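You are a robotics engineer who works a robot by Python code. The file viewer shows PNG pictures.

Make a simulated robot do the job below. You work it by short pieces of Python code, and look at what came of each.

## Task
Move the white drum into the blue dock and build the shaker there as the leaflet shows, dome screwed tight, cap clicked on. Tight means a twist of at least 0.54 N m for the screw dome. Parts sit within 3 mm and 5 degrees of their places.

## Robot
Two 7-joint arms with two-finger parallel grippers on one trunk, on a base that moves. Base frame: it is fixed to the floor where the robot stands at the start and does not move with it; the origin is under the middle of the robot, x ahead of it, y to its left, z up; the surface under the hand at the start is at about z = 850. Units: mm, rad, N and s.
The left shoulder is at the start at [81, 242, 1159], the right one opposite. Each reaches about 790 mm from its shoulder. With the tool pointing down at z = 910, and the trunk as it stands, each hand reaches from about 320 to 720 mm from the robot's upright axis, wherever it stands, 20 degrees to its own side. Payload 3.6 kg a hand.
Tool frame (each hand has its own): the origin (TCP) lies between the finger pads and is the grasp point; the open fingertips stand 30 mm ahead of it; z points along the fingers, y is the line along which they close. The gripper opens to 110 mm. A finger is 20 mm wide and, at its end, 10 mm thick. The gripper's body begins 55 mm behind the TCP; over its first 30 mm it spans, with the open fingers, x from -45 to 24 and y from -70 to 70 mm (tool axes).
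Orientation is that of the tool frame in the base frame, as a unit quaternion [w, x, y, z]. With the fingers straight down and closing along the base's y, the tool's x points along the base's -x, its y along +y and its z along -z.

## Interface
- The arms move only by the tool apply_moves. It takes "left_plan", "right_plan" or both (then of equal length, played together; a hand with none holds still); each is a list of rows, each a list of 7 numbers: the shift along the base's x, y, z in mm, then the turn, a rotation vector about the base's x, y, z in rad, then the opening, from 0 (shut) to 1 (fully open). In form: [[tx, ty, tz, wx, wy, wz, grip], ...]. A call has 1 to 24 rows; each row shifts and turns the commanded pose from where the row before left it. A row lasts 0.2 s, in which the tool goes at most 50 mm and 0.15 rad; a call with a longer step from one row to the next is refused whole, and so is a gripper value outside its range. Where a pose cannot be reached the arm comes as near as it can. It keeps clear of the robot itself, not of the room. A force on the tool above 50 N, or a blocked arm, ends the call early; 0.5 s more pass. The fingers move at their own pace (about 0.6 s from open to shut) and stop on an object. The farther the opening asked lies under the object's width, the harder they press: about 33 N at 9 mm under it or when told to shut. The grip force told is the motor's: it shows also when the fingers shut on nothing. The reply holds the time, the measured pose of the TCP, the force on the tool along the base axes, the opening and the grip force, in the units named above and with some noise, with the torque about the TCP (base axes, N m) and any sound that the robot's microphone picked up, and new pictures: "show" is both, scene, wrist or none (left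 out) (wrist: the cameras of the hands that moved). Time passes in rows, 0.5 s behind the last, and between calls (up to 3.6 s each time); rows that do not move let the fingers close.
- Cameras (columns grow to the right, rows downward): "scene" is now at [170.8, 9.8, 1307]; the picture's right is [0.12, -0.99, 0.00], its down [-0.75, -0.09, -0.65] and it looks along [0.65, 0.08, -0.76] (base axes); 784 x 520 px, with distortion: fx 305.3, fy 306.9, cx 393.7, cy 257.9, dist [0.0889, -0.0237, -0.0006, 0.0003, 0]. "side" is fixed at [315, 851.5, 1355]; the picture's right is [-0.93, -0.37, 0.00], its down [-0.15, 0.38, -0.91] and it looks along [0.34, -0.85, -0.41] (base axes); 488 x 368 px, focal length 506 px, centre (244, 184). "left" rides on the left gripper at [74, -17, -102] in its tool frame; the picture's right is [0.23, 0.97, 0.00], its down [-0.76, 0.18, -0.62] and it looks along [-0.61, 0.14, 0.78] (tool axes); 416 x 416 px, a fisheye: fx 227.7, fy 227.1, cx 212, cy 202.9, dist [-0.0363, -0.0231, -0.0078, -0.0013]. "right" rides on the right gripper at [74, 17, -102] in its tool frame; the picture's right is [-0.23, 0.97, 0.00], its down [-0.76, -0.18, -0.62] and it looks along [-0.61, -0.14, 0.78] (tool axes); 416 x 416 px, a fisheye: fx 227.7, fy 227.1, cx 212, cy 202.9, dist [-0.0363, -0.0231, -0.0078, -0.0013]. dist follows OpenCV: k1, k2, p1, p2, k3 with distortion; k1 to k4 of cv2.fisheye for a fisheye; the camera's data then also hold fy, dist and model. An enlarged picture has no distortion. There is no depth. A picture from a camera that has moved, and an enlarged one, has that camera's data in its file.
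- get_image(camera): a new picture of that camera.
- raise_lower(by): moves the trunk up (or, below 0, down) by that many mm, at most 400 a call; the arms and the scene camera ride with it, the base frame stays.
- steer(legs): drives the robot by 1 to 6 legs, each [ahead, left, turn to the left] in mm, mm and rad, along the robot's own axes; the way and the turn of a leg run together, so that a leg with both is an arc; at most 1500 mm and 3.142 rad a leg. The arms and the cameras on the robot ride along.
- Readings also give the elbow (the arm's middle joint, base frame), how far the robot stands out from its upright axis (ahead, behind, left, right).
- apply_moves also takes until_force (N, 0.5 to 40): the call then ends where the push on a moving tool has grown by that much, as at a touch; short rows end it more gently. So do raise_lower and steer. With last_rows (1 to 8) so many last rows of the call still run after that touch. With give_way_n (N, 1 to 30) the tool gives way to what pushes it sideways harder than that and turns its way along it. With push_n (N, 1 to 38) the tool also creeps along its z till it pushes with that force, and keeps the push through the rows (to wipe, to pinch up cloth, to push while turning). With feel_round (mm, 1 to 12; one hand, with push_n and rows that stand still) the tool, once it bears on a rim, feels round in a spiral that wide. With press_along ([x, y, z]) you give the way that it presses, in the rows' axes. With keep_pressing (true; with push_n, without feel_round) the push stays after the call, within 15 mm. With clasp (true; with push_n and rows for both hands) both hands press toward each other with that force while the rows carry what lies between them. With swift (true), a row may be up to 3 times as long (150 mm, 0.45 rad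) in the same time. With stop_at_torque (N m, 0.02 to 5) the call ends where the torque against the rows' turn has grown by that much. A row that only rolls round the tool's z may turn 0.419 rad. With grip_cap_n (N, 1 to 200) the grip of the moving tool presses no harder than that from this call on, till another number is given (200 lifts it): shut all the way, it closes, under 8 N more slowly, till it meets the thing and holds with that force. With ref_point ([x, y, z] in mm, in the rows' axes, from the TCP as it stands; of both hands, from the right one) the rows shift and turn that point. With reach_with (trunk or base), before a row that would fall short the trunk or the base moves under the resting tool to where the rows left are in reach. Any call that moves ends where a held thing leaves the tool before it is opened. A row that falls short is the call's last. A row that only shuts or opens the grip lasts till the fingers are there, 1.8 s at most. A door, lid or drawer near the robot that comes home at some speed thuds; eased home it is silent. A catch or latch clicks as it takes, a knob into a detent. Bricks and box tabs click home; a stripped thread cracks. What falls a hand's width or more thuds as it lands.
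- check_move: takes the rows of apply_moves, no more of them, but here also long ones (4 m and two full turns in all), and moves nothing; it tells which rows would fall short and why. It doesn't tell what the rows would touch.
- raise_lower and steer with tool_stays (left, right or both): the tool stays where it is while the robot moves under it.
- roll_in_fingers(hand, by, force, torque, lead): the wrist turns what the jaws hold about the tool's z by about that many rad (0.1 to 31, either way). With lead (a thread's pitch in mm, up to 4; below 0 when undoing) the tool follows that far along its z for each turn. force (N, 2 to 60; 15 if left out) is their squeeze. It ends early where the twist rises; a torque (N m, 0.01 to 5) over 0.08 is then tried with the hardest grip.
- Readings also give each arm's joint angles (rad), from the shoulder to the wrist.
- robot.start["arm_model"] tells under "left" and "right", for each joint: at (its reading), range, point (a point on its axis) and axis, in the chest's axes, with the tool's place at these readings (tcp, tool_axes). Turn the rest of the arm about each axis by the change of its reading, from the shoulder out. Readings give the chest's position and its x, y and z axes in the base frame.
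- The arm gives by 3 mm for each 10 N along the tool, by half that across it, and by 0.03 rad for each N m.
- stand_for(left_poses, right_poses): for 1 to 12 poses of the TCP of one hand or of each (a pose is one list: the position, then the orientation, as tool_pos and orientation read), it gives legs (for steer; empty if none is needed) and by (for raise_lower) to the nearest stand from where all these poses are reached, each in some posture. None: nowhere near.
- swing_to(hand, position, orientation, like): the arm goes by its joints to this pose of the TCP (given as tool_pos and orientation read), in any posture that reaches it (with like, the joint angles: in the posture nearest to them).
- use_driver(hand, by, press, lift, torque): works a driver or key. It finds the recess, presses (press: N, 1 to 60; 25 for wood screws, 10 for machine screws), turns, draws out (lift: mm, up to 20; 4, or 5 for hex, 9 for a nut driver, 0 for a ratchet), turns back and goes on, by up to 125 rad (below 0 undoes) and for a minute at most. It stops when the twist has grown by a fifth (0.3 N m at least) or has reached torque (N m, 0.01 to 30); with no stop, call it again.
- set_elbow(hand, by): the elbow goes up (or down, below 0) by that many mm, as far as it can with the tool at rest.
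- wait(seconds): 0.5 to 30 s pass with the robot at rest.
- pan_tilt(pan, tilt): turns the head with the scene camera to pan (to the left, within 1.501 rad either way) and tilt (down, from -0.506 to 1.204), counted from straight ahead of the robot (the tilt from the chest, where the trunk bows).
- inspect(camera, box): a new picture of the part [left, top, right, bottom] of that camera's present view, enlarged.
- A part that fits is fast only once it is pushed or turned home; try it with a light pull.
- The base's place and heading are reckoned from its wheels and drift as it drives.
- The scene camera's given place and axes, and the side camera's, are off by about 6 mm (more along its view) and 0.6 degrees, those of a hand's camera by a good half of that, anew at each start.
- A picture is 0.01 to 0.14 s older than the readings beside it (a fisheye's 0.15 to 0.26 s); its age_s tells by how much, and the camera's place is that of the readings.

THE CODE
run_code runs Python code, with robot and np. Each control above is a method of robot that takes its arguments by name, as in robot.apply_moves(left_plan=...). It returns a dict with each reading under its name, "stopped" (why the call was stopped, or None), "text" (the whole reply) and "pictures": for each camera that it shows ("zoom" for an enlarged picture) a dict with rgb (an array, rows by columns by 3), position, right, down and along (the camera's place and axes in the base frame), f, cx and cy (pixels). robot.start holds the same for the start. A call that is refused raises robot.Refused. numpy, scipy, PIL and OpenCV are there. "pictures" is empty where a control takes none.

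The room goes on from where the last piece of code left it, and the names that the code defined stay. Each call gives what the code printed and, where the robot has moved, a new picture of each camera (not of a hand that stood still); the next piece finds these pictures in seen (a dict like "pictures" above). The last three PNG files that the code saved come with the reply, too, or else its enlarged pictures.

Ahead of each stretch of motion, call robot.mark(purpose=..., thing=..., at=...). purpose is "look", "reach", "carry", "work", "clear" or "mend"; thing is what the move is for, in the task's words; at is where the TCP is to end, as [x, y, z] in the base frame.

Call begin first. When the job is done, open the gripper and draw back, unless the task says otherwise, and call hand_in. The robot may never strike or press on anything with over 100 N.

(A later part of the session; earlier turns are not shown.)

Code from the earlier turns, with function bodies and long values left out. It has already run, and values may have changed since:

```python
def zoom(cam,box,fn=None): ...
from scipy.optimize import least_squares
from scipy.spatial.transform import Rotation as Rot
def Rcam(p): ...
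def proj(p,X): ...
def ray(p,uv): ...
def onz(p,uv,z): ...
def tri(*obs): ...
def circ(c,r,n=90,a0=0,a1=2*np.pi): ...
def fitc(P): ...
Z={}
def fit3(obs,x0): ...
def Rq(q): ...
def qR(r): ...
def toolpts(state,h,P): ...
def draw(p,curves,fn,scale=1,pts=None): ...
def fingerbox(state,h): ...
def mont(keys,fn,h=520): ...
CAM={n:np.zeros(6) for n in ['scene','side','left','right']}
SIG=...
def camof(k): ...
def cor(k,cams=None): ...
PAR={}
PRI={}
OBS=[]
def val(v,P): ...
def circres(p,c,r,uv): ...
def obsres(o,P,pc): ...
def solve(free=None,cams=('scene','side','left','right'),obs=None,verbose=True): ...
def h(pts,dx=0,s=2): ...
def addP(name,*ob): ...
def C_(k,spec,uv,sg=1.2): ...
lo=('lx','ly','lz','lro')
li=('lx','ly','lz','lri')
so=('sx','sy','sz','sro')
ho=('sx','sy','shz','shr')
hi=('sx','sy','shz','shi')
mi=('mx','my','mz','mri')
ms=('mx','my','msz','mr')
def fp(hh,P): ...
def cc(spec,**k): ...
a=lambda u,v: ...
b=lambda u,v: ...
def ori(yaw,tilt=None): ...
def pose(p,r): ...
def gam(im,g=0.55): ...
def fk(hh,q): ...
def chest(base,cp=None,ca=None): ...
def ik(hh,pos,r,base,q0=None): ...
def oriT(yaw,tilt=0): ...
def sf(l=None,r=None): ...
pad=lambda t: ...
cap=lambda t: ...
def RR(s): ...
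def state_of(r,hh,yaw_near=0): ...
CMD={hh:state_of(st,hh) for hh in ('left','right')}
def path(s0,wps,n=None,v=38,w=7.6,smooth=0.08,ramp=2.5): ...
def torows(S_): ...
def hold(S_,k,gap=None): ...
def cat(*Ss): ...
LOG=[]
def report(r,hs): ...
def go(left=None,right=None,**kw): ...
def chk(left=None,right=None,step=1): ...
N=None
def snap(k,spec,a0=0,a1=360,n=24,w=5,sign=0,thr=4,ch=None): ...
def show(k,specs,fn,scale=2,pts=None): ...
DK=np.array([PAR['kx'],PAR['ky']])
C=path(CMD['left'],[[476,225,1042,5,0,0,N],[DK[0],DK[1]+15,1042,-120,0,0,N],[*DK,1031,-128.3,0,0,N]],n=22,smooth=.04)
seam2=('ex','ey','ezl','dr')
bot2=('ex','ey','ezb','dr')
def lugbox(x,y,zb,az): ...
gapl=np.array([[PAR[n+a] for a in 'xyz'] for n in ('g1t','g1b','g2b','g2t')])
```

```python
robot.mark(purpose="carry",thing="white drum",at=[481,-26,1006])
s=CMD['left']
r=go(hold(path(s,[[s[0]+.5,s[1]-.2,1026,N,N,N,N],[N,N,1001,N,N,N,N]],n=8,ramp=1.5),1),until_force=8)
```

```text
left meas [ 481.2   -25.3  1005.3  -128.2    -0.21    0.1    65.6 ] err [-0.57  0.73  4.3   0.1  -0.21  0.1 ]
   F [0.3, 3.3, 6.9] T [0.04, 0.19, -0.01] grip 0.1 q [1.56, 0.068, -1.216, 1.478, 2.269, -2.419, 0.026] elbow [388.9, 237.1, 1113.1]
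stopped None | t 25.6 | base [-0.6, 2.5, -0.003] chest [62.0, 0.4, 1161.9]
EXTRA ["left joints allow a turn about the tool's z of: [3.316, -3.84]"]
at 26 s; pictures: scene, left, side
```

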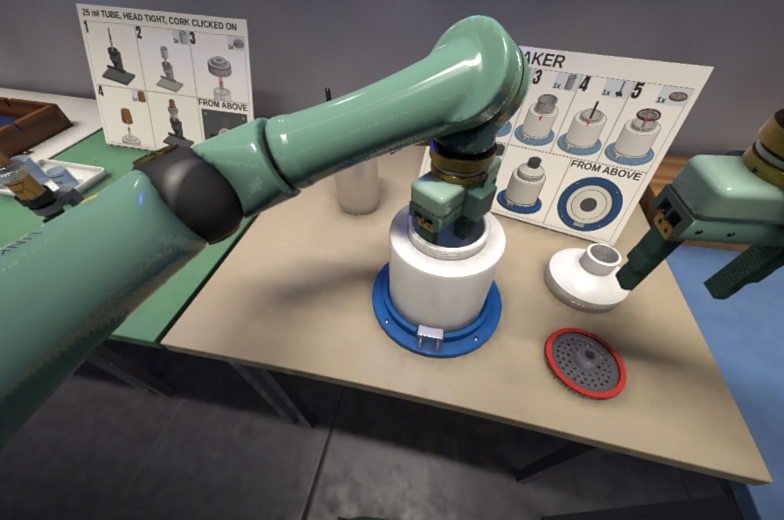

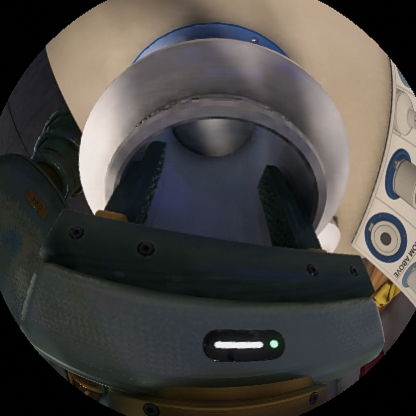

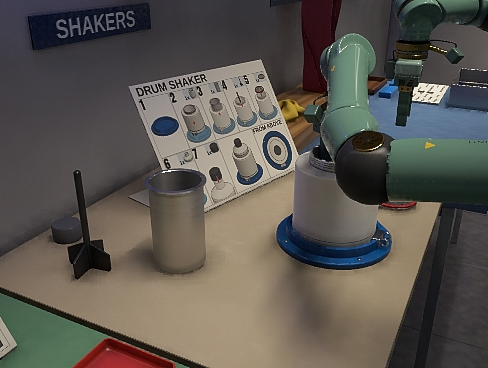

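```python
Z['sc_d3']=zoom('scene',[365,260,510,362])
PAR.update(ex=481.3,ey=-25.5,ezl=882,ezb=860.4)
draw(cor('sc_d3'),[cc(seam2),lugbox(481.3,-25.5,860.4,175.3),gapl],'a.png',1.5)
Z['R_b3']=zoom('right',[170,0,330,40]); Z['L_b3']=zoom('left',[0,60,110,260])
def col(r,zs): return [circ([0,0,z],r) for z in zs]
for k,fn in (('R_b3','b.png'),('L_b3','c.png')):
    q=cor(k); q['rgb']=gam(q['rgb']); 
    cs=[]
    for c in col(100,[500,700,850]):
        dd=(c-q['position'])@q['along']; cs.append(c[dd>50] if (dd>50).sum()>2 else c[:2])
    draw(q,cs,fn,2)
print(onz(cor('sc_low'),[(17,302),(766,463)],850))
```

```text
[[ 341.82  383.22  850.  ]
 [ 275.95 -413.52  850.  ]]
at 30 s; pictures: a.png, b.png, c.png
```

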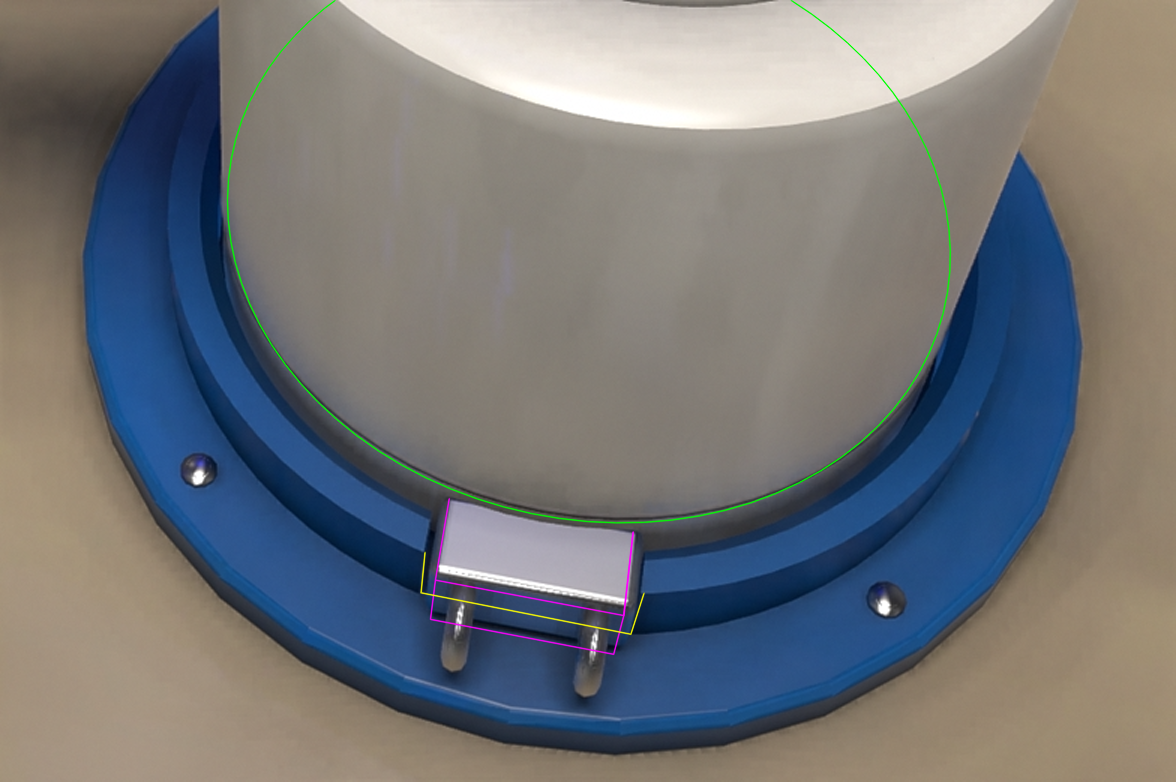

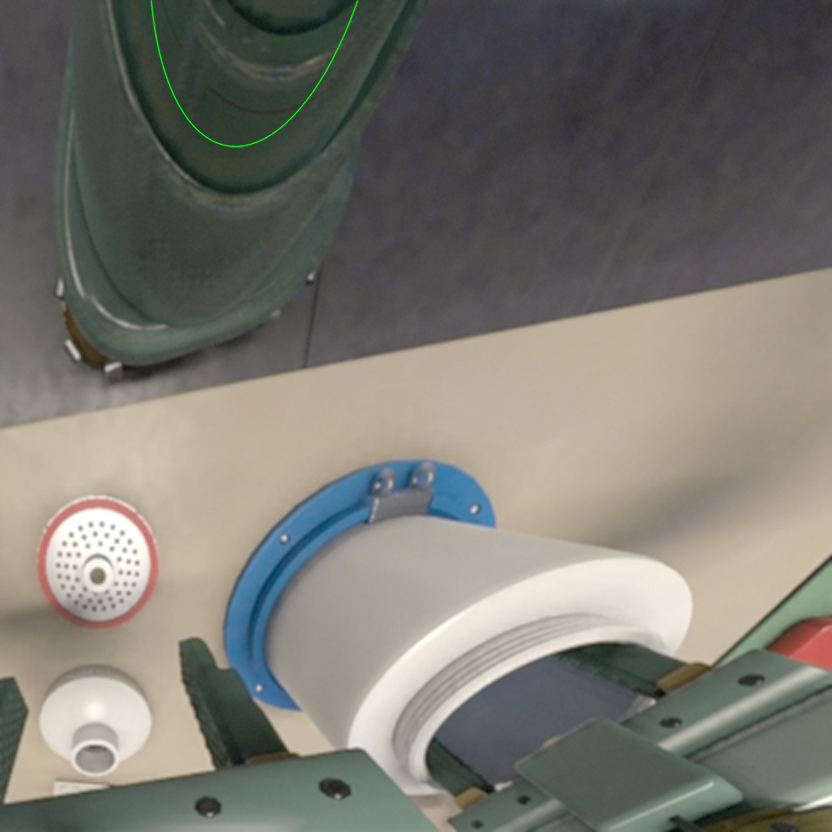

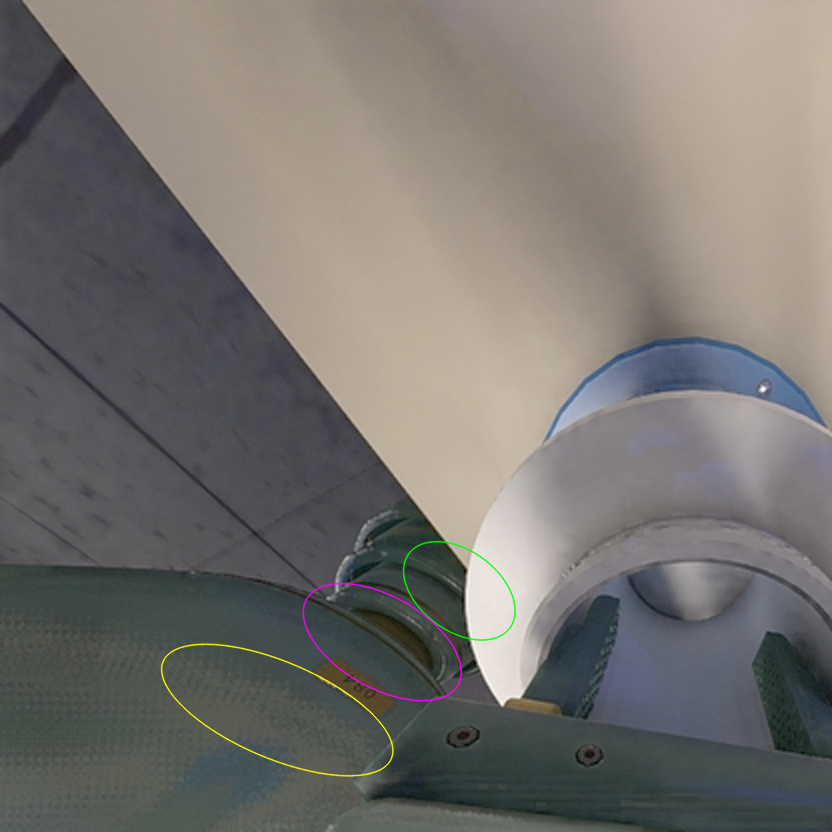

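```python
q=cor('L_b3'); o=q['position']; print(o)
for uv in [(0,565),(100,567),(190,571),(260,580),(320,600),(380,635),(420,668),(443,692)]:
    v=ray(q,h([uv]))[0]; t=-(o[:2]@v[:2])/(v[:2]@v[:2]); X=o+t*v; t2=(800-o[2])/v[2]; t3=(850-o[2])/v[2]
    print(uv,X,round(np.hypot(*X[:2]),1),'z800',(o+t2*v)[:2],'z850',(o+t3*v)[:2])
```

```text
[ 510.62   41.89 1106.18]
(0, 565) [ 51.57 176.23 881.22] 183.6 z800 [-114.16  224.72] z850 [-12.13 194.87]
(100, 567) [ 43.2  164.58 842.48] 170.2 z800 [-32.1  184.34] z850 [ 56.53 161.08]
(190, 571) [ 32.98 148.18 795.66] 151.8 z800 [ 39.65 146.7 ] z850 [116.56 129.58]
(260, 580) [ 21.45 125.5  750.48] 127.3 z800 [ 89.55 113.86] z850 [158.32 102.11]
(320, 600) [  7.87  87.25 711.92] 87.6 z800 [120.19  77.12] z850 [183.95  71.37]
(380, 635) [ -0.85  19.62 687.89] 19.6 z800 [136.23  25.59] z850 [197.37  28.25]
(420, 668) [  7.75 -44.9  694.86] 45.6 z800 [136.29 -22.71] z850 [197.42 -12.16]
(443, 692) [ 23.46 -88.   714.81] 91.1 z800 [129.5  -59.73] z850 [191.74 -43.13]
at 30 s; pictures: none, as the robot has not moved
```

```python
def iksim(hh,seq,base,q0,steps=4):
    q=np.array(q0,float); errs=[]; prev=None; qs=[]
    for s in seq:
        s=np.array(s,float); e_=0
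        for u in (np.linspace(0,1,steps+1)[1:] if prev is not None else [1]):
            t=s if prev is None else prev+(s-prev)*u
            q,e,el=ik(hh,t[:3],RR(np.r_[t,0,0]),base,q)
        errs.append(round(e)); prev=s; qs.append((q.copy(),el))
    return errs,qs
ql=LOG[-1]['left_joint angles']
def lseq(tp,tc,yd=-30):
    return [(721,158,1080,0,0),(721,158,990,0,0),(690,140,1120,0,0),(481,-26,1180,yd,0),(481,-26,1005,yd,0),(481,-26,1090,yd,0),
            (859,237,1090,0,tp),(859,237,1030,0,tp),(481,-26,1225,yd,tp),(481,-26,1050,yd,tp),(481,-26,1130,yd,tp),(971,165,950,0,tc),(971,165,880,0,tc),(481,-26,1150,yd,tc),(481,-26,1095,yd,tc)]
for base in [(130,100,-25),(130,150,-30),(150,150,-30),(150,200,-35),(150,200,-45),(140,250,-45),(160,250,-55)]:
    for tp,tc in ((0,20),(15,35)):
        print(base,'edge',round((310+.0827*base[1]-base[0])*.9966),tp,tc,iksim('left',lseq(tp,tc),base,[1.854, 0.937, -1.63, 1.909, 2.264, -1.922, 2.023])[0])
```

```text
(130, 100, -25) edge 188 0 20 [0, 0, 0, 21, 0, 0, 0, 0, 71, 0, 0, 13, 20, 262, 265]
(130, 100, -25) edge 188 15 35 [0, 0, 0, 21, 0, 0, 0, 0, 0, 0, 0, 0, 0, 0, 0]
(130, 150, -30) edge 192 0 20 [0, 0, 0, 13, 0, 0, 0, 0, 51, 0, 0, 2, 13, 253, 247]
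(130, 150, -30) edge 192 15 35 [0, 0, 0, 13, 0, 0, 0, 0, 0, 0, 0, 0, 0, 0, 0]
(150, 150, -30) edge 172 0 20 [0, 0, 0, 17, 0, 0, 0, 0, 59, 0, 0, 0, 0, 0, 0]
(150, 150, -30) edge 172 15 35 [0, 0, 0, 17, 0, 0, 0, 0, 0, 0, 0, 0, 0, 0, 0]
(150, 200, -35) edge 176 0 20 [0, 0, 0, 7, 0, 0, 0, 0, 56, 0, 0, 0, 0, 0, 0]
(150, 200, -35) edge 176 15 35 [0, 0, 0, 7, 0, 0, 0, 0, 0, 0, 0, 0, 0, 0, 0]
(150, 200, -45) edge 176 0 20 [0, 0, 0, 23, 0, 0, 0, 0, 72, 0, 0, 0, 0, 0, 0]
(150, 200, -45) edge 176 15 35 [0, 0, 0, 23, 0, 0, 0, 0, 0, 0, 0, 0, 0, 0, 0]
(140, 250, -45) edge 190 0 20 [0, 0, 0, 4, 0, 0, 0, 0, 54, 0, 0, 0, 0, 0, 0]
(140, 250, -45) edge 190 15 35 [0, 0, 0, 4, 0, 0, 0, 0, 0, 0, 0, 0, 0, 0, 0]
(160, 250, -55) edge 170 0 20 [0, 0, 0, 23, 0, 0, 0, 0, 53, 0, 0, 0, 0, 0, 0]
(160, 250, -55) edge 170 15 35 [0, 0, 0, 23, 0, 0, 0, 0, 0, 0, 0, 0, 0, 0, 0]
at 30 s; pictures: none, as the robot has not moved
```

```python
robot.mark(purpose="clear",thing="white drum",at=[503,300,1085])
s=CMD['left'].copy()
a=np.array([s,s,s,s]); a[1:,6]=[56,44,40]; a[1:,2]+=[1.5,2.5,2.5]
b=path(a[-1],[[N,N,1085,N,N,N,N],[503,300,1085,0,0,0,N]],n=21,smooth=.05,w=8)
print(b[:8], np.abs(np.diff(b[:,3])).max())
chk(cat(a,b))
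```

```text
[[ 481.77  -26.03 1003.5  -128.3     0.      0.     40.  ]
 [ 481.77  -25.96 1010.9  -128.27    0.      0.     40.  ]
 [ 481.8   -25.48 1032.51 -128.08    0.      0.     40.  ]
 [ 482.02  -22.16 1061.81 -126.77    0.      0.     40.  ]
 [ 482.71  -11.57 1079.36 -122.61    0.      0.     40.  ]
 [ 483.84    5.73 1084.37 -115.8     0.      0.     40.  ]
 [ 485.12   25.39 1084.97 -108.06    0.      0.     40.  ]
 [ 486.42   45.36 1085.   -100.21    0.      0.     40.  ]] 7.862590894314955
every row is in reach
at 31 s; pictures: scene, side
```

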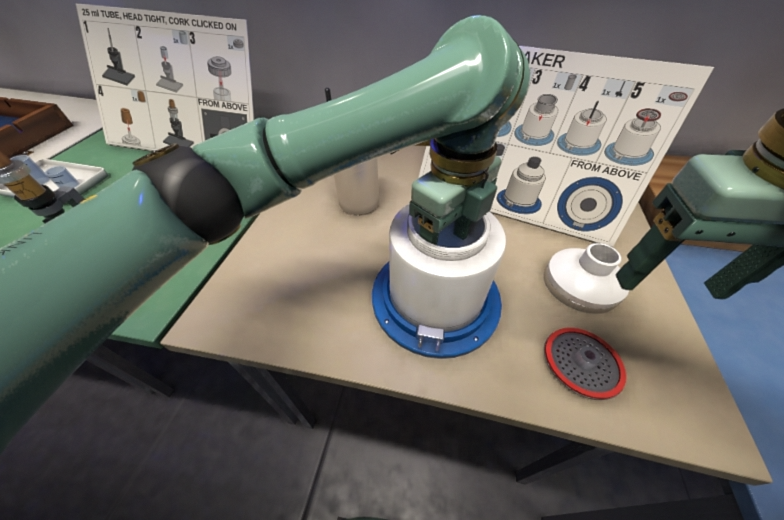

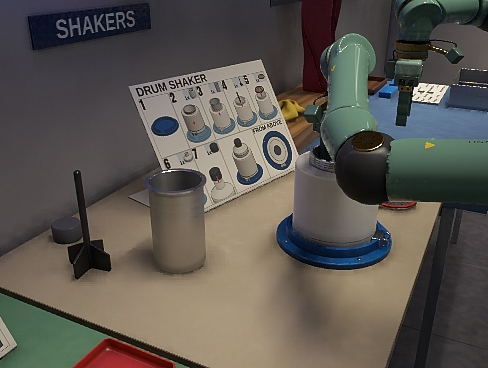

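```python
r=go(cat(a,b))
Z['sc_d4']=zoom('scene',[365,185,525,362]); Z['sd_d4']=zoom('side',[270,130,400,280]); Z['R_d4']=zoom('right',[295,80,416,220])
PAR.update(ezi=PAR['dzi']+10.6,ezs=PAR['dzs']+10.6)
bore2=('ex','ey','ezi','dri'); sh2=('ex','ey','ezs','dr')
show('sc_d4',[bore2,sh2,seam2],'a.png',1.5); show('sd_d4',[bore2,sh2,seam2],'b.png',2)
```

```text
left meas [ 501.3   299.6  1085.9    -0.11    0.23   -0.11   40.4 ] err [-1.7  -0.4   0.9  -0.11  0.23 -0.11]
   F [-0.4, 0.0, 0.7] T [0.03, 0.0, 0.0] grip 0.0 q [2.128, 0.941, -1.719, 1.703, 2.532, -2.1, 1.477] elbow [276.2, 475.8, 1233.4]
stopped None | t 38.2 | base [-0.6, 2.4, -0.003] chest [63.9, -0.4, 1161.4]
EXTRA ["left joints allow a turn about the tool's z of: [5.061, -1.92]"]
at 38 s; pictures: scene, left, side, a.png, b.png
```

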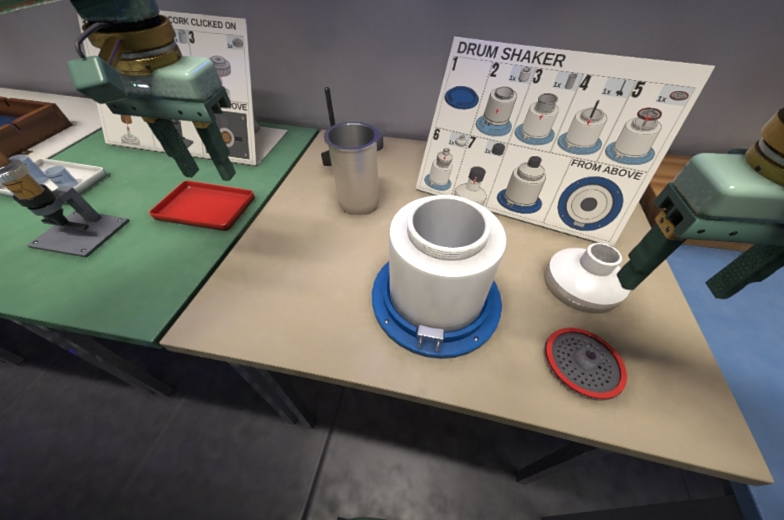

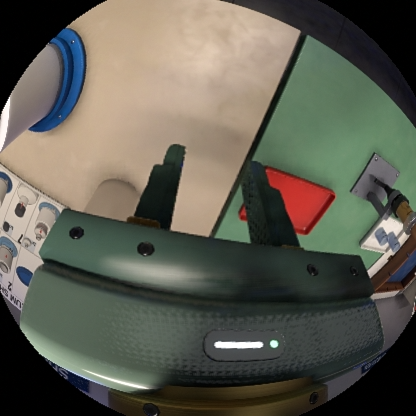

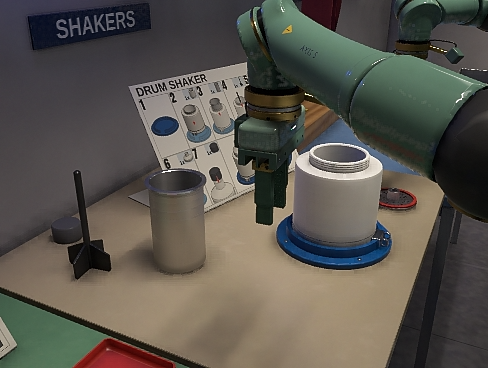

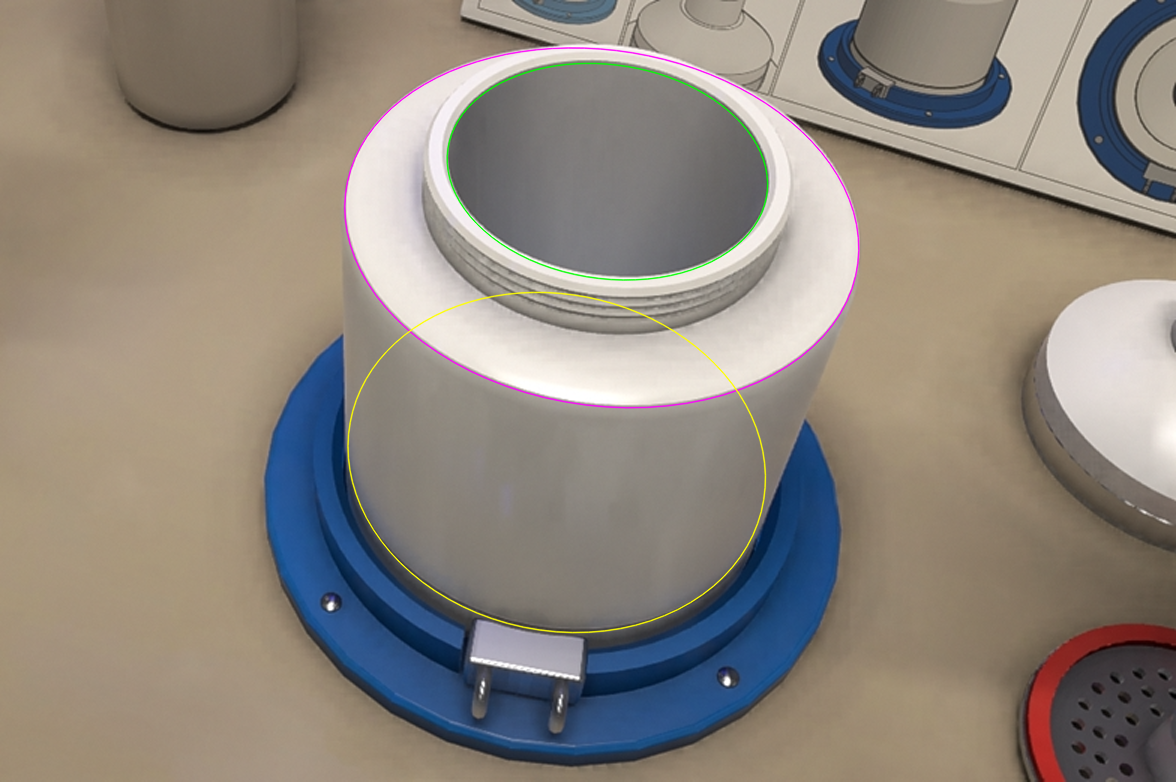

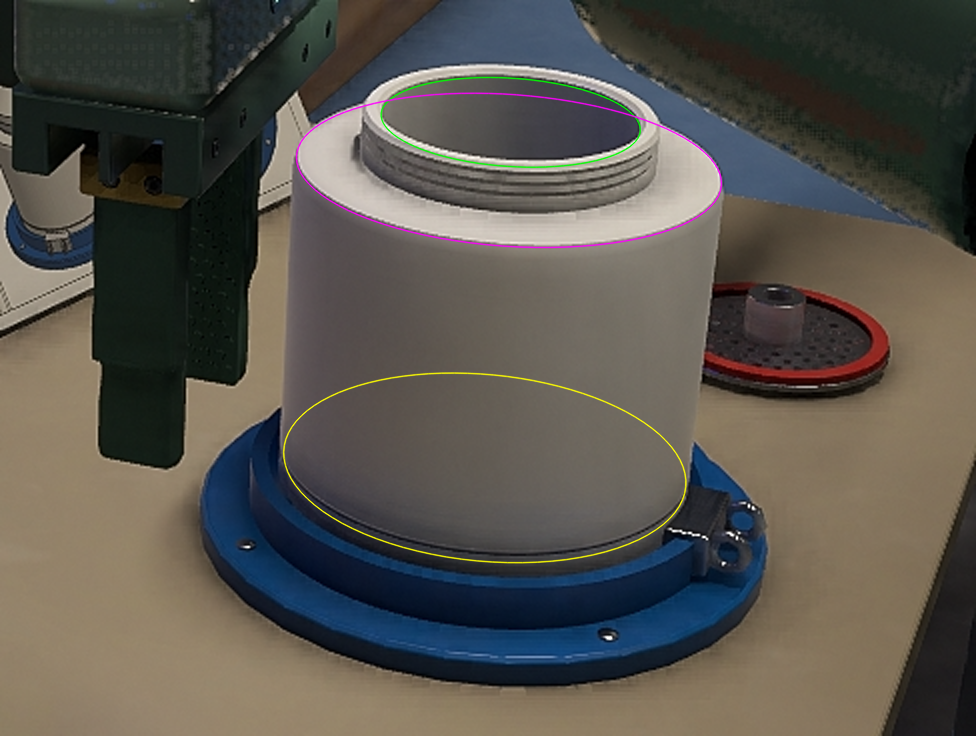

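```python
Z['sd_d5']=zoom('side',[280,205,392,265]); Z['R_d5']=zoom('right',[295,85,375,175]); Z['sc_d5']=zoom('scene',[380,285,500,350])
show('sd_d5',[seam2],'a.png',2.5); show('R_d5',[seam2],'b.png',2.5); show('sc_d5',[seam2],'c.png',1.5)
```

```text
at 38 s; pictures: a.png, b.png, c.png
```

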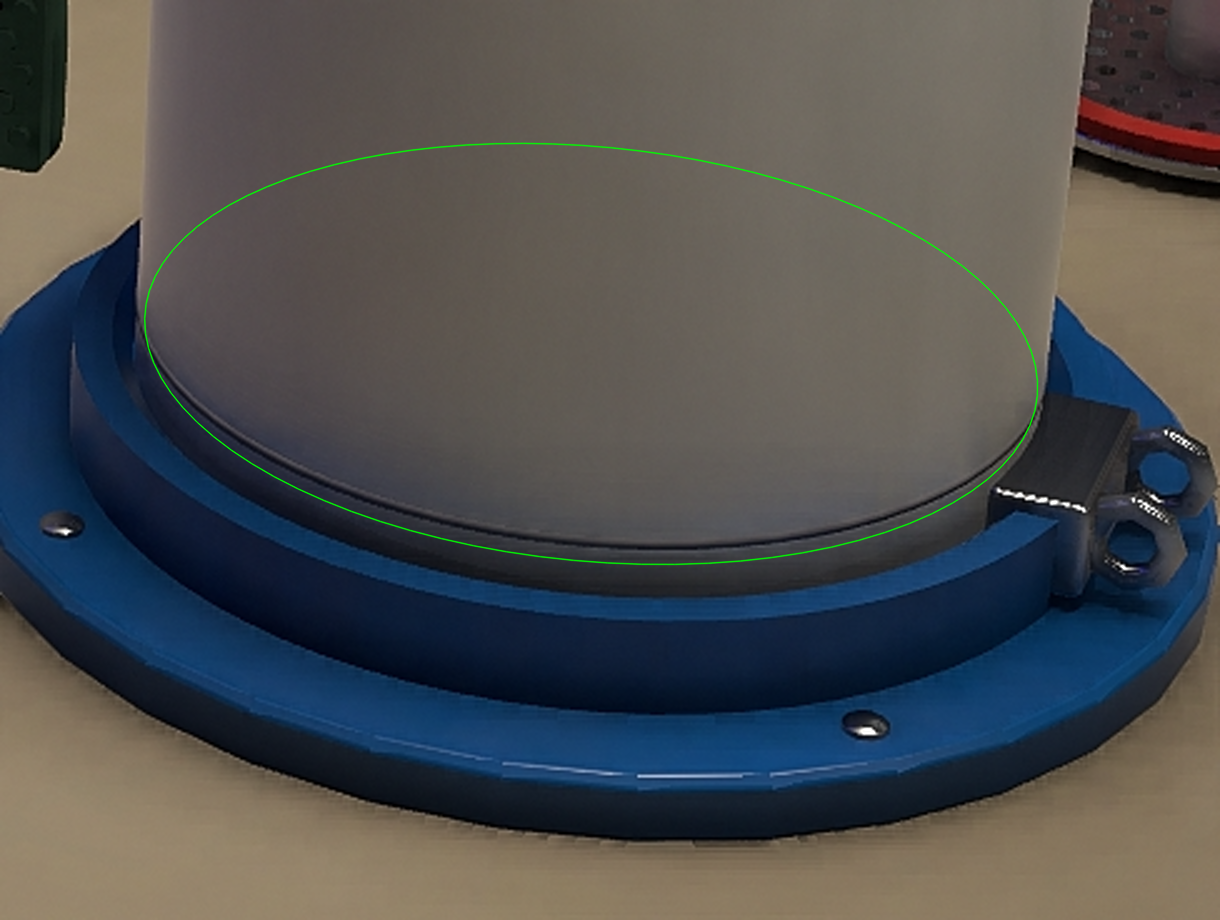

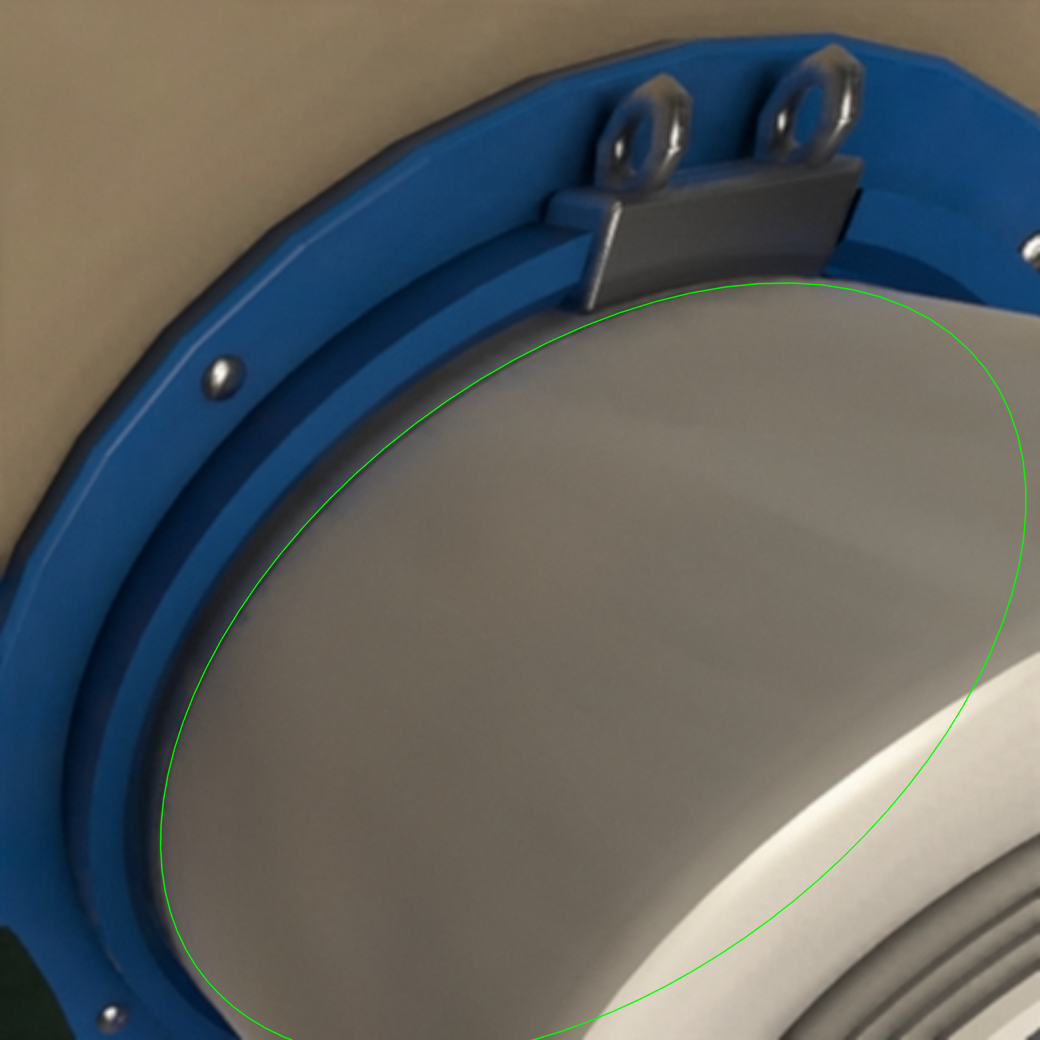

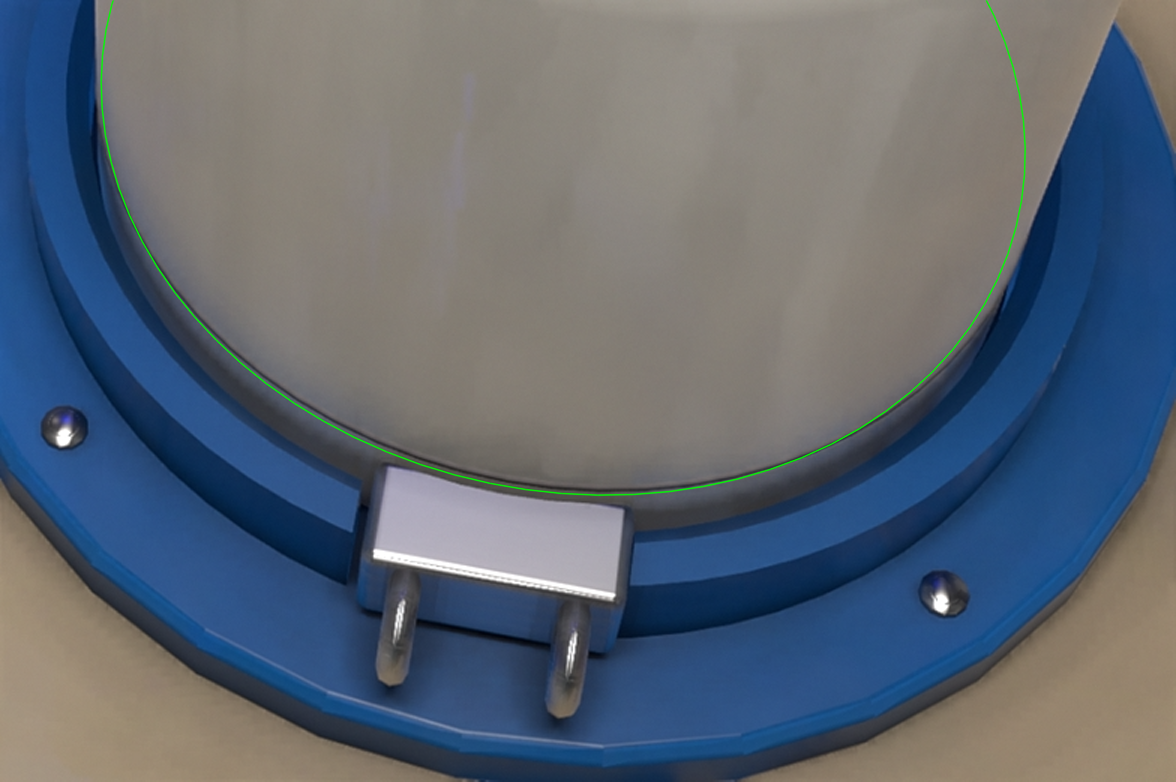

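```python
o2=[]
for k,spec,a0,a1 in [('sc_d4',bore2,0,360),('sc_d4',sh2,120,270),('sd_d4',bore2,0,360),('sd_d4',sh2,20,170)]:
    uv=snap(k,spec,a0,a1,16,w=4); o2.append(('c',k,spec,uv,1.0))
solve(['ex','ey','ezi','ezs'],cams=(),obs=o2)
robot.mark(purpose="reach",thing="liner (steel cup)",at=[721,158,1085])
r=robot.steer(legs=[[92.6,181.9,-0.524]]); LOG.append(r)
print(r['text'])
```

```text
ex=481.2±0.2, ey=-25.5±0.1, ezi=1027.6±0.2, ezs=1009.6±0.2
time_s: 40.1
left_tool_pos: [718.3, 155.5, 1087.3]
left_orientation: [0.002, 0.261, 0.965, -0.002]
left_contact_force: [0.1, 0.0, 0.0]
left_wrist_torque: [-0.01, -0.01, -0.04]
left_finger_gap: 40.4
left_grasp_force: 0.0
left_joint angles: [2.129, 0.939, -1.719, 1.702, 2.534, -2.101, 1.477]
left_elbow: [610.8, 422.3, 1231.4]
right_tool_pos: [352.1, -261.2, 1070.1]
right_orientation: [0.0, 0.259, 0.966, 0.0]
right_contact_force: [-1.0, -0.2, -0.6]
right_wrist_torque: [0.02, -0.01, -0.02]
right_finger_gap: 70.1
right_grasp_force: 0.1
right_joint angles: [2.297, 1.019, -1.843, 2.187, -1.843, 1.916, -2.632]
right_elbow: [99.1, -400.5, 1249.3]
trunk travel left (down, up): [-274.0, 489.0]
robot x, y, heading: [134.2, 149.6, -0.526]
stands out: [552.0, 323.0, 545.0, 561.0]
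chest position: [188.0, 116.6, 1161.2]
chest axes: [[0.8527, -0.4935, -0.1716], [0.501, 0.8655, 0.0005], [0.1483, -0.0864, 0.9852]]
head pan, tilt: [0.12, 0.86]
at 40 s; pictures: scene, right, left, side
```

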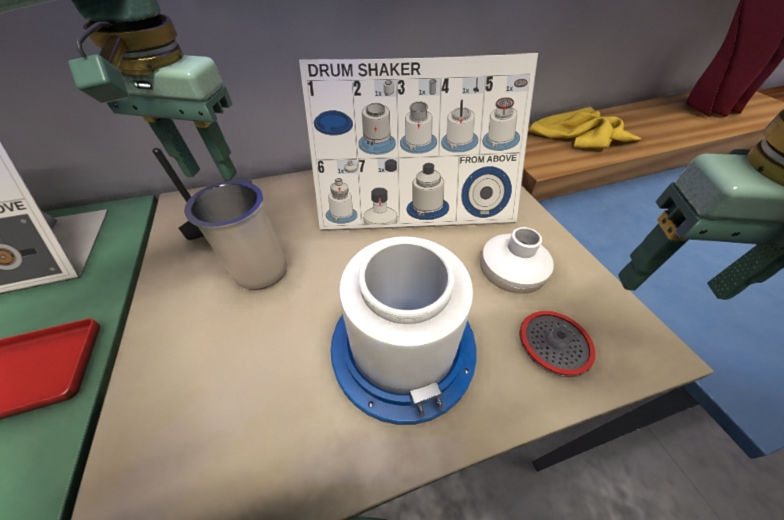

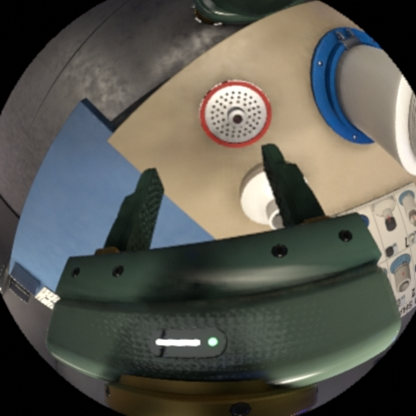

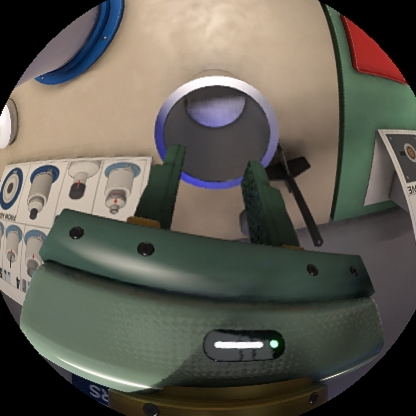

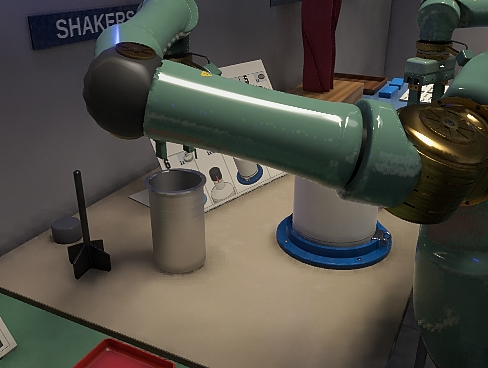

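```python
PAR.update(ox=0.,oy=0.,oth=0.); PRI.update(ox=(0,5),oy=(0,5),oth=(0,1))
PIV=np.array([500,0,0.])
_cor0=cor
CURP=[PAR]
def cor(k,cams=None):
    q=_cor0(k,cams)
    if Z[k].get('ep'):
        P=CURP[0]; Rz=Rot.from_euler('z',P['oth'],degrees=True)
        q['position']=Rz.apply(q['position']-PIV)+PIV+[P['ox'],P['oy'],0]
        for a in ('right','down','along'): q[a]=Rz.apply(q[a])
    return q
def toRep(X):
    X=np.r_[X,0][:3].astype(float); return Rot.from_euler('z',-PAR['oth'],degrees=True).apply(X-PIV-[PAR['ox'],PAR['oy'],0])+PIV
def toW(X):
    return Rot.from_euler('z',PAR['oth'],degrees=True).apply(np.array(X,float)-PIV)+PIV+[PAR['ox'],PAR['oy'],0]
def solve(free=None,cams=('scene','side','left','right'),obs=None,verbose=True,only=None):
    obs=OBS if obs is None else obs
    names=list(PAR) if free is None else list(free)
    if free is None:
        used=set(v for o in obs if not callable(o[2]) for v in o[2] if isinstance(v,str))|{'ox','oy','oth'}; names=[n for n in names if n in used]
    x0=np.r_[[PAR[n] for n in names],np.concatenate([CAM[c]/np.array(SIG[c]) for c in cams]) if cams else []]
    keys={o[1] for o in obs}
    def un(x):
        P=dict(PAR); P.update(zip(names,x[:len(names)])); C=dict(CAM)
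        for i,c in enumerate(cams): C[c]=x[len(names)+6*i:len(names)+6*i+6]*np.array(SIG[c])
        return P,C
    def res(x):
        P,C=un(x); CURP[0]=P; pc={k:cor(k,C) for k in keys}; CURP[0]=PAR
        r=np.concatenate([obsres(o,P,pc) for o in obs])
        r=r*np.sqrt(2/(np.sqrt(1+r*r/4)+1))
        return np.r_[r,x[len(names):],[(P[n]-m)/s for n,(m,s) in PRI.items() if n in names]]
    s=least_squares(res,x0,max_nfev=25,ftol=1e-5); P,C=un(s.x); PAR.update(P); CAM.update(C)
    sd=np.sqrt(np.abs(np.diag(np.linalg.pinv(s.jac.T@s.jac))))
    if verbose:
        print(', '.join(f"{n}={PAR[n]:.2f}±{e:.1f}" for n,e in zip(names,sd) if only is None or n.startswith(only)))
        for c in cams: print(c,CAM[c][:3],np.degrees(CAM[c][3:]))
        pc={k:cor(k) for k in keys}
        for o in obs:
            r=obsres(o,PAR,pc)
            if np.sqrt(np.mean(r**2))>1.5: print('  high',o[0],o[1],o[2] if not callable(o[2]) else 'fn',np.round(np.sqrt(np.mean(r**2))*o[4],1))
def zz(k,box):
    Z[k]=zoom(camof(k),box); Z[k]['ep']=camof(k)!='side'
OBS+=o2
zz('sc_e1',[320,230,490,430]); zz('sc_l1',[140,135,300,295]); zz('sc_r1',[470,215,610,385]); zz('L_l1',[145,65,290,200]); zz('L_p1',[235,135,335,255]); zz('R_s1',[195,75,277,152]); zz('R_k1',[310,30,380,140])
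def pt(n): return np.array([PAR[n+a] for a in 'xyz'])
def cross(X,s=3): X=np.array(X,float); return X+np.array([[-s,0,0],[s,0,0],[0,0,0],[0,s,0],[0,-s,0]])
draw(cor('sc_e1'),[cc(bore2),cc(sh2),cross(pt('sA')),cross(pt('sB'))],'a.png',2)
draw(cor('L_l1'),[cc(lo),cc(li)],'b.png',2); draw(cor('sc_l1'),[cc(lo),cc(li),cross(pt('pt'))],'c.png',2)
```

```text
at 40 s; pictures: a.png, b.png, c.png
```

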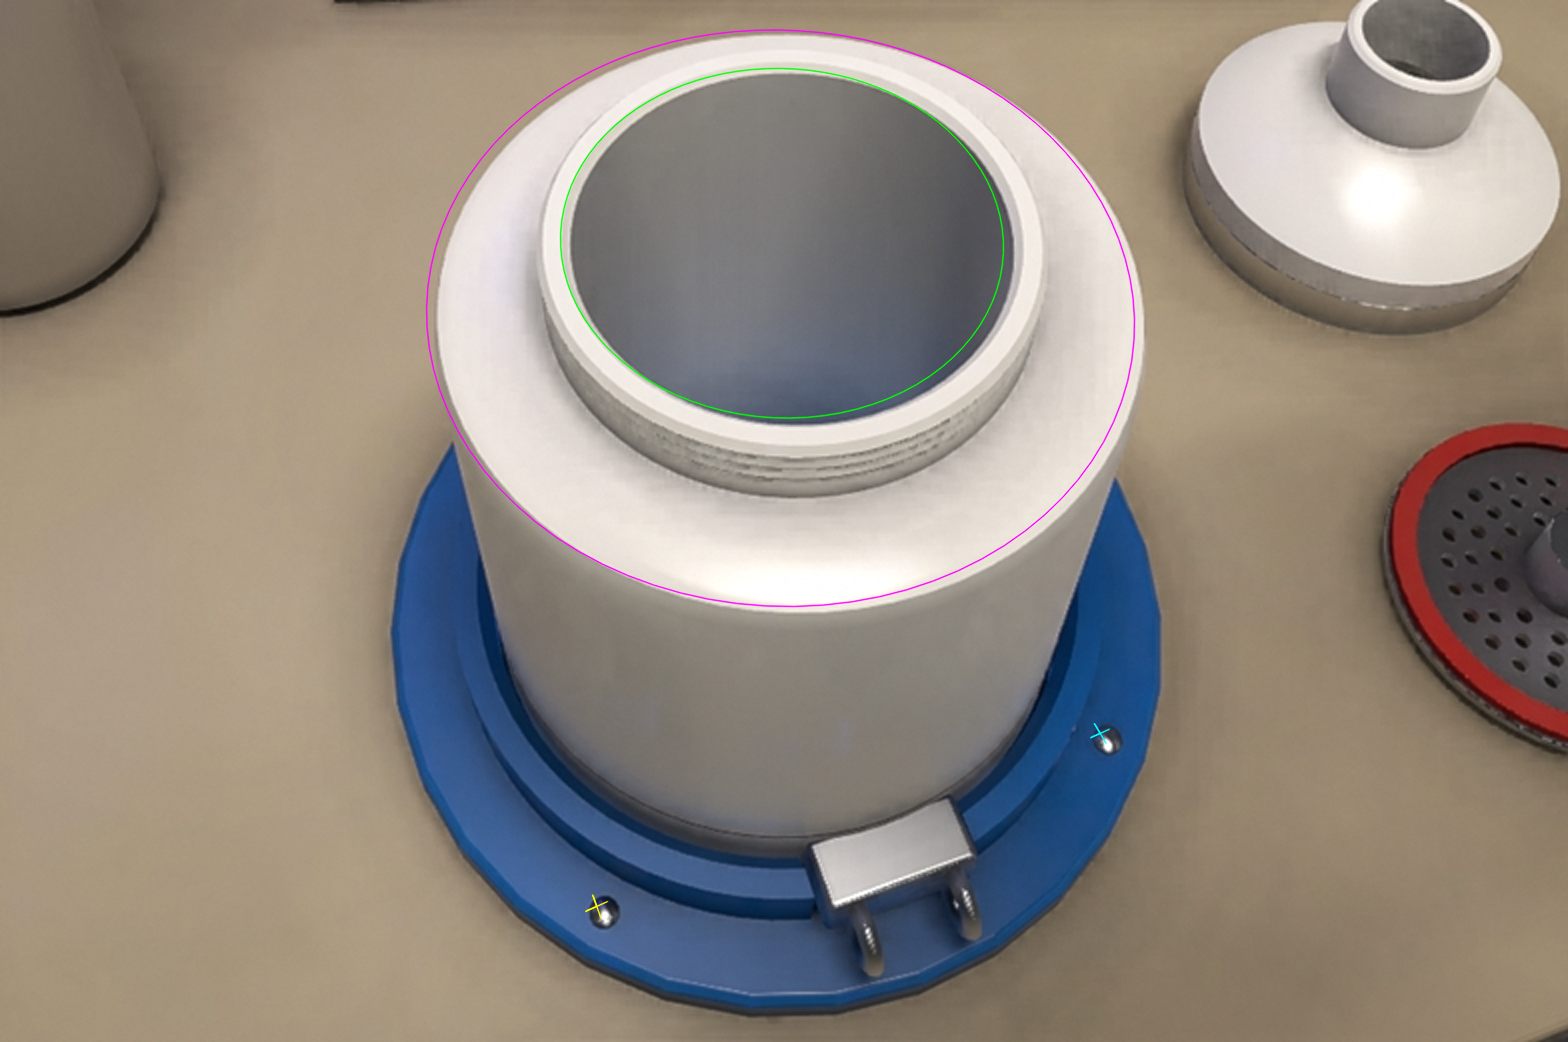

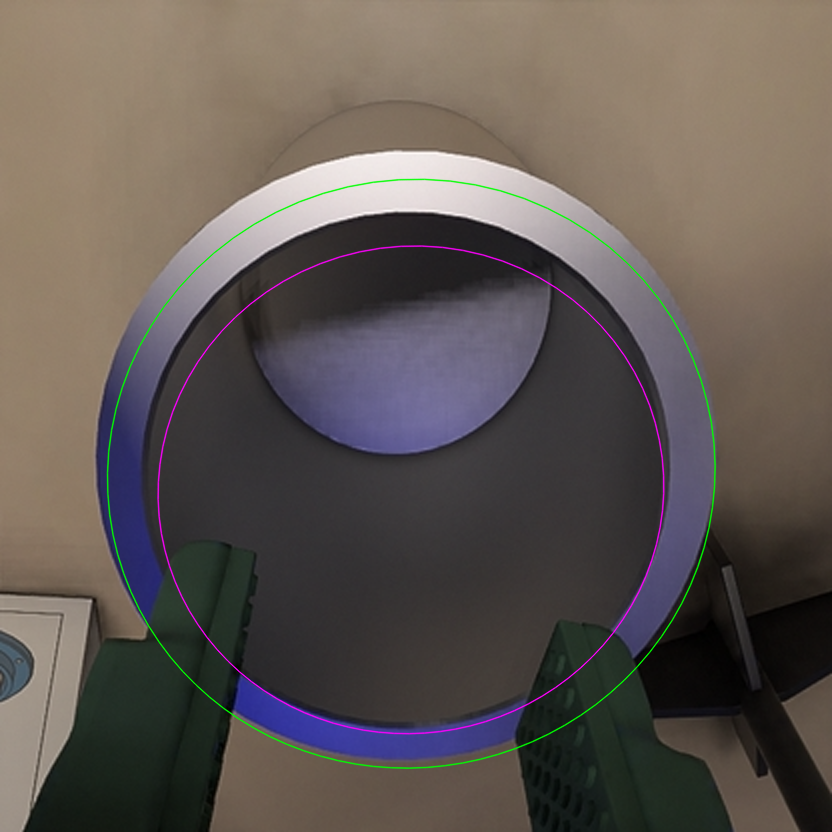

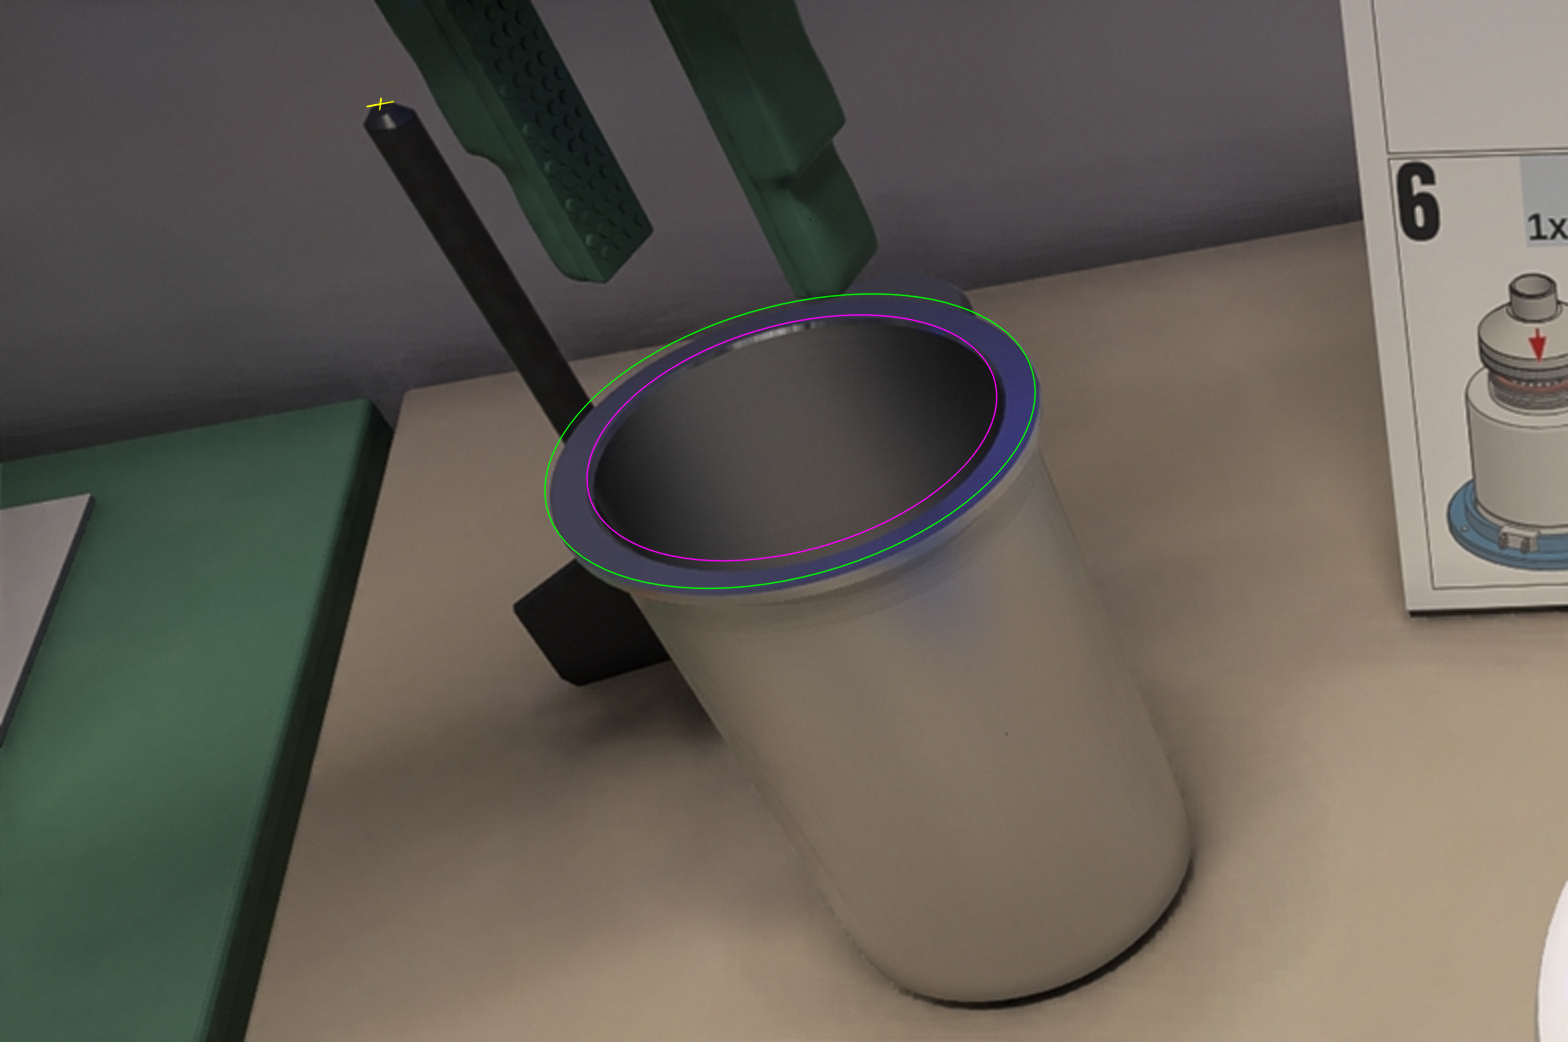

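```python
def P_(k,n,uv,sg=1.2): OBS.append(('p',k,(n+'x',n+'y',n+'z'),uv,sg))
P_('sc_e1','sA',h([(604,912)])[0]); P_('sc_e1','sB',h([(1107,740)])[0]); P_('sc_l1','pt',h([(386,106)])[0])
C_('sc_e1',bore2,h([(571,245),(1013,250),(790,73),(800,424)])); C_('sc_e1',sh2,h([(437,315),(1143,330),(795,612)]))
C_('L_l1',lo,h([(97,462),(715,455),(412,151),(400,759)]),1.5); C_('L_l1',li,h([(143,470),(671,470),(412,212),(400,727)]),1.5)
C_('sc_l1',lo,h([(550,495),(1040,400),(720,595)]))
solve(only=('o','l','e','pt','s','m'))
draw(cor('L_p1'),[cross(pt('pt')),np.array([pt('pt'),[PAR['ptx'],PAR['pty'],850]]),circ([971,165,880],27)],'a.png',2)
draw(cor('R_s1'),[cc(so),cc(ho),cc(hi)],'b.png',2); draw(cor('sc_r1'),[cc(so),cc(ho),cc(mi),cc(ms)],'c.png',2)
```

```text
sAx=416.43±0.7, sAy=51.61±0.5, sAz=861.07±0.9, sBx=404.17±0.7, sBy=-90.65±0.5, sBz=861.97±1.0, ptx=859.89±1.3, pty=237.82±0.9, ptz=1036.18±0.9, lx=720.90±0.8, ly=158.75±0.6, lz=1010.74±0.6, lro=52.45±0.2, lri=44.59±0.2, sx=393.13±0.8, sy=-243.34±0.6, sz=859.75±1.1, sro=51.28±0.2, shz=876.81±1.0, shr=12.98±0.2, shi=6.91±0.2, mx=542.71±1.1, my=-281.38±0.9, mz=930.38±1.1, mri=20.07±0.3, msz=877.66±1.1, mr=60.27±0.4, ex=481.79±0.6, ey=-25.60±0.4, ezi=1027.37±0.5, ezs=1009.00±0.6, ox=2.64±0.4, oy=1.54±0.4, oth=-0.09±0.1
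scene [0.57 2.37 0.35] [ 0.41 -0.13 -0.12]
side [-2.15  1.03  7.03] [ 0.06 -0.11  0.12]
left [-2.6   1.06  3.19] [-0.24  0.1  -0.17]
right [1.44 0.11 0.41] [0.12 0.25 0.14]
  high c sc_drum ('dx', 'dy', 'dzs', 'dr') 2.1
at 40 s; pictures: a.png, b.png, c.png
```

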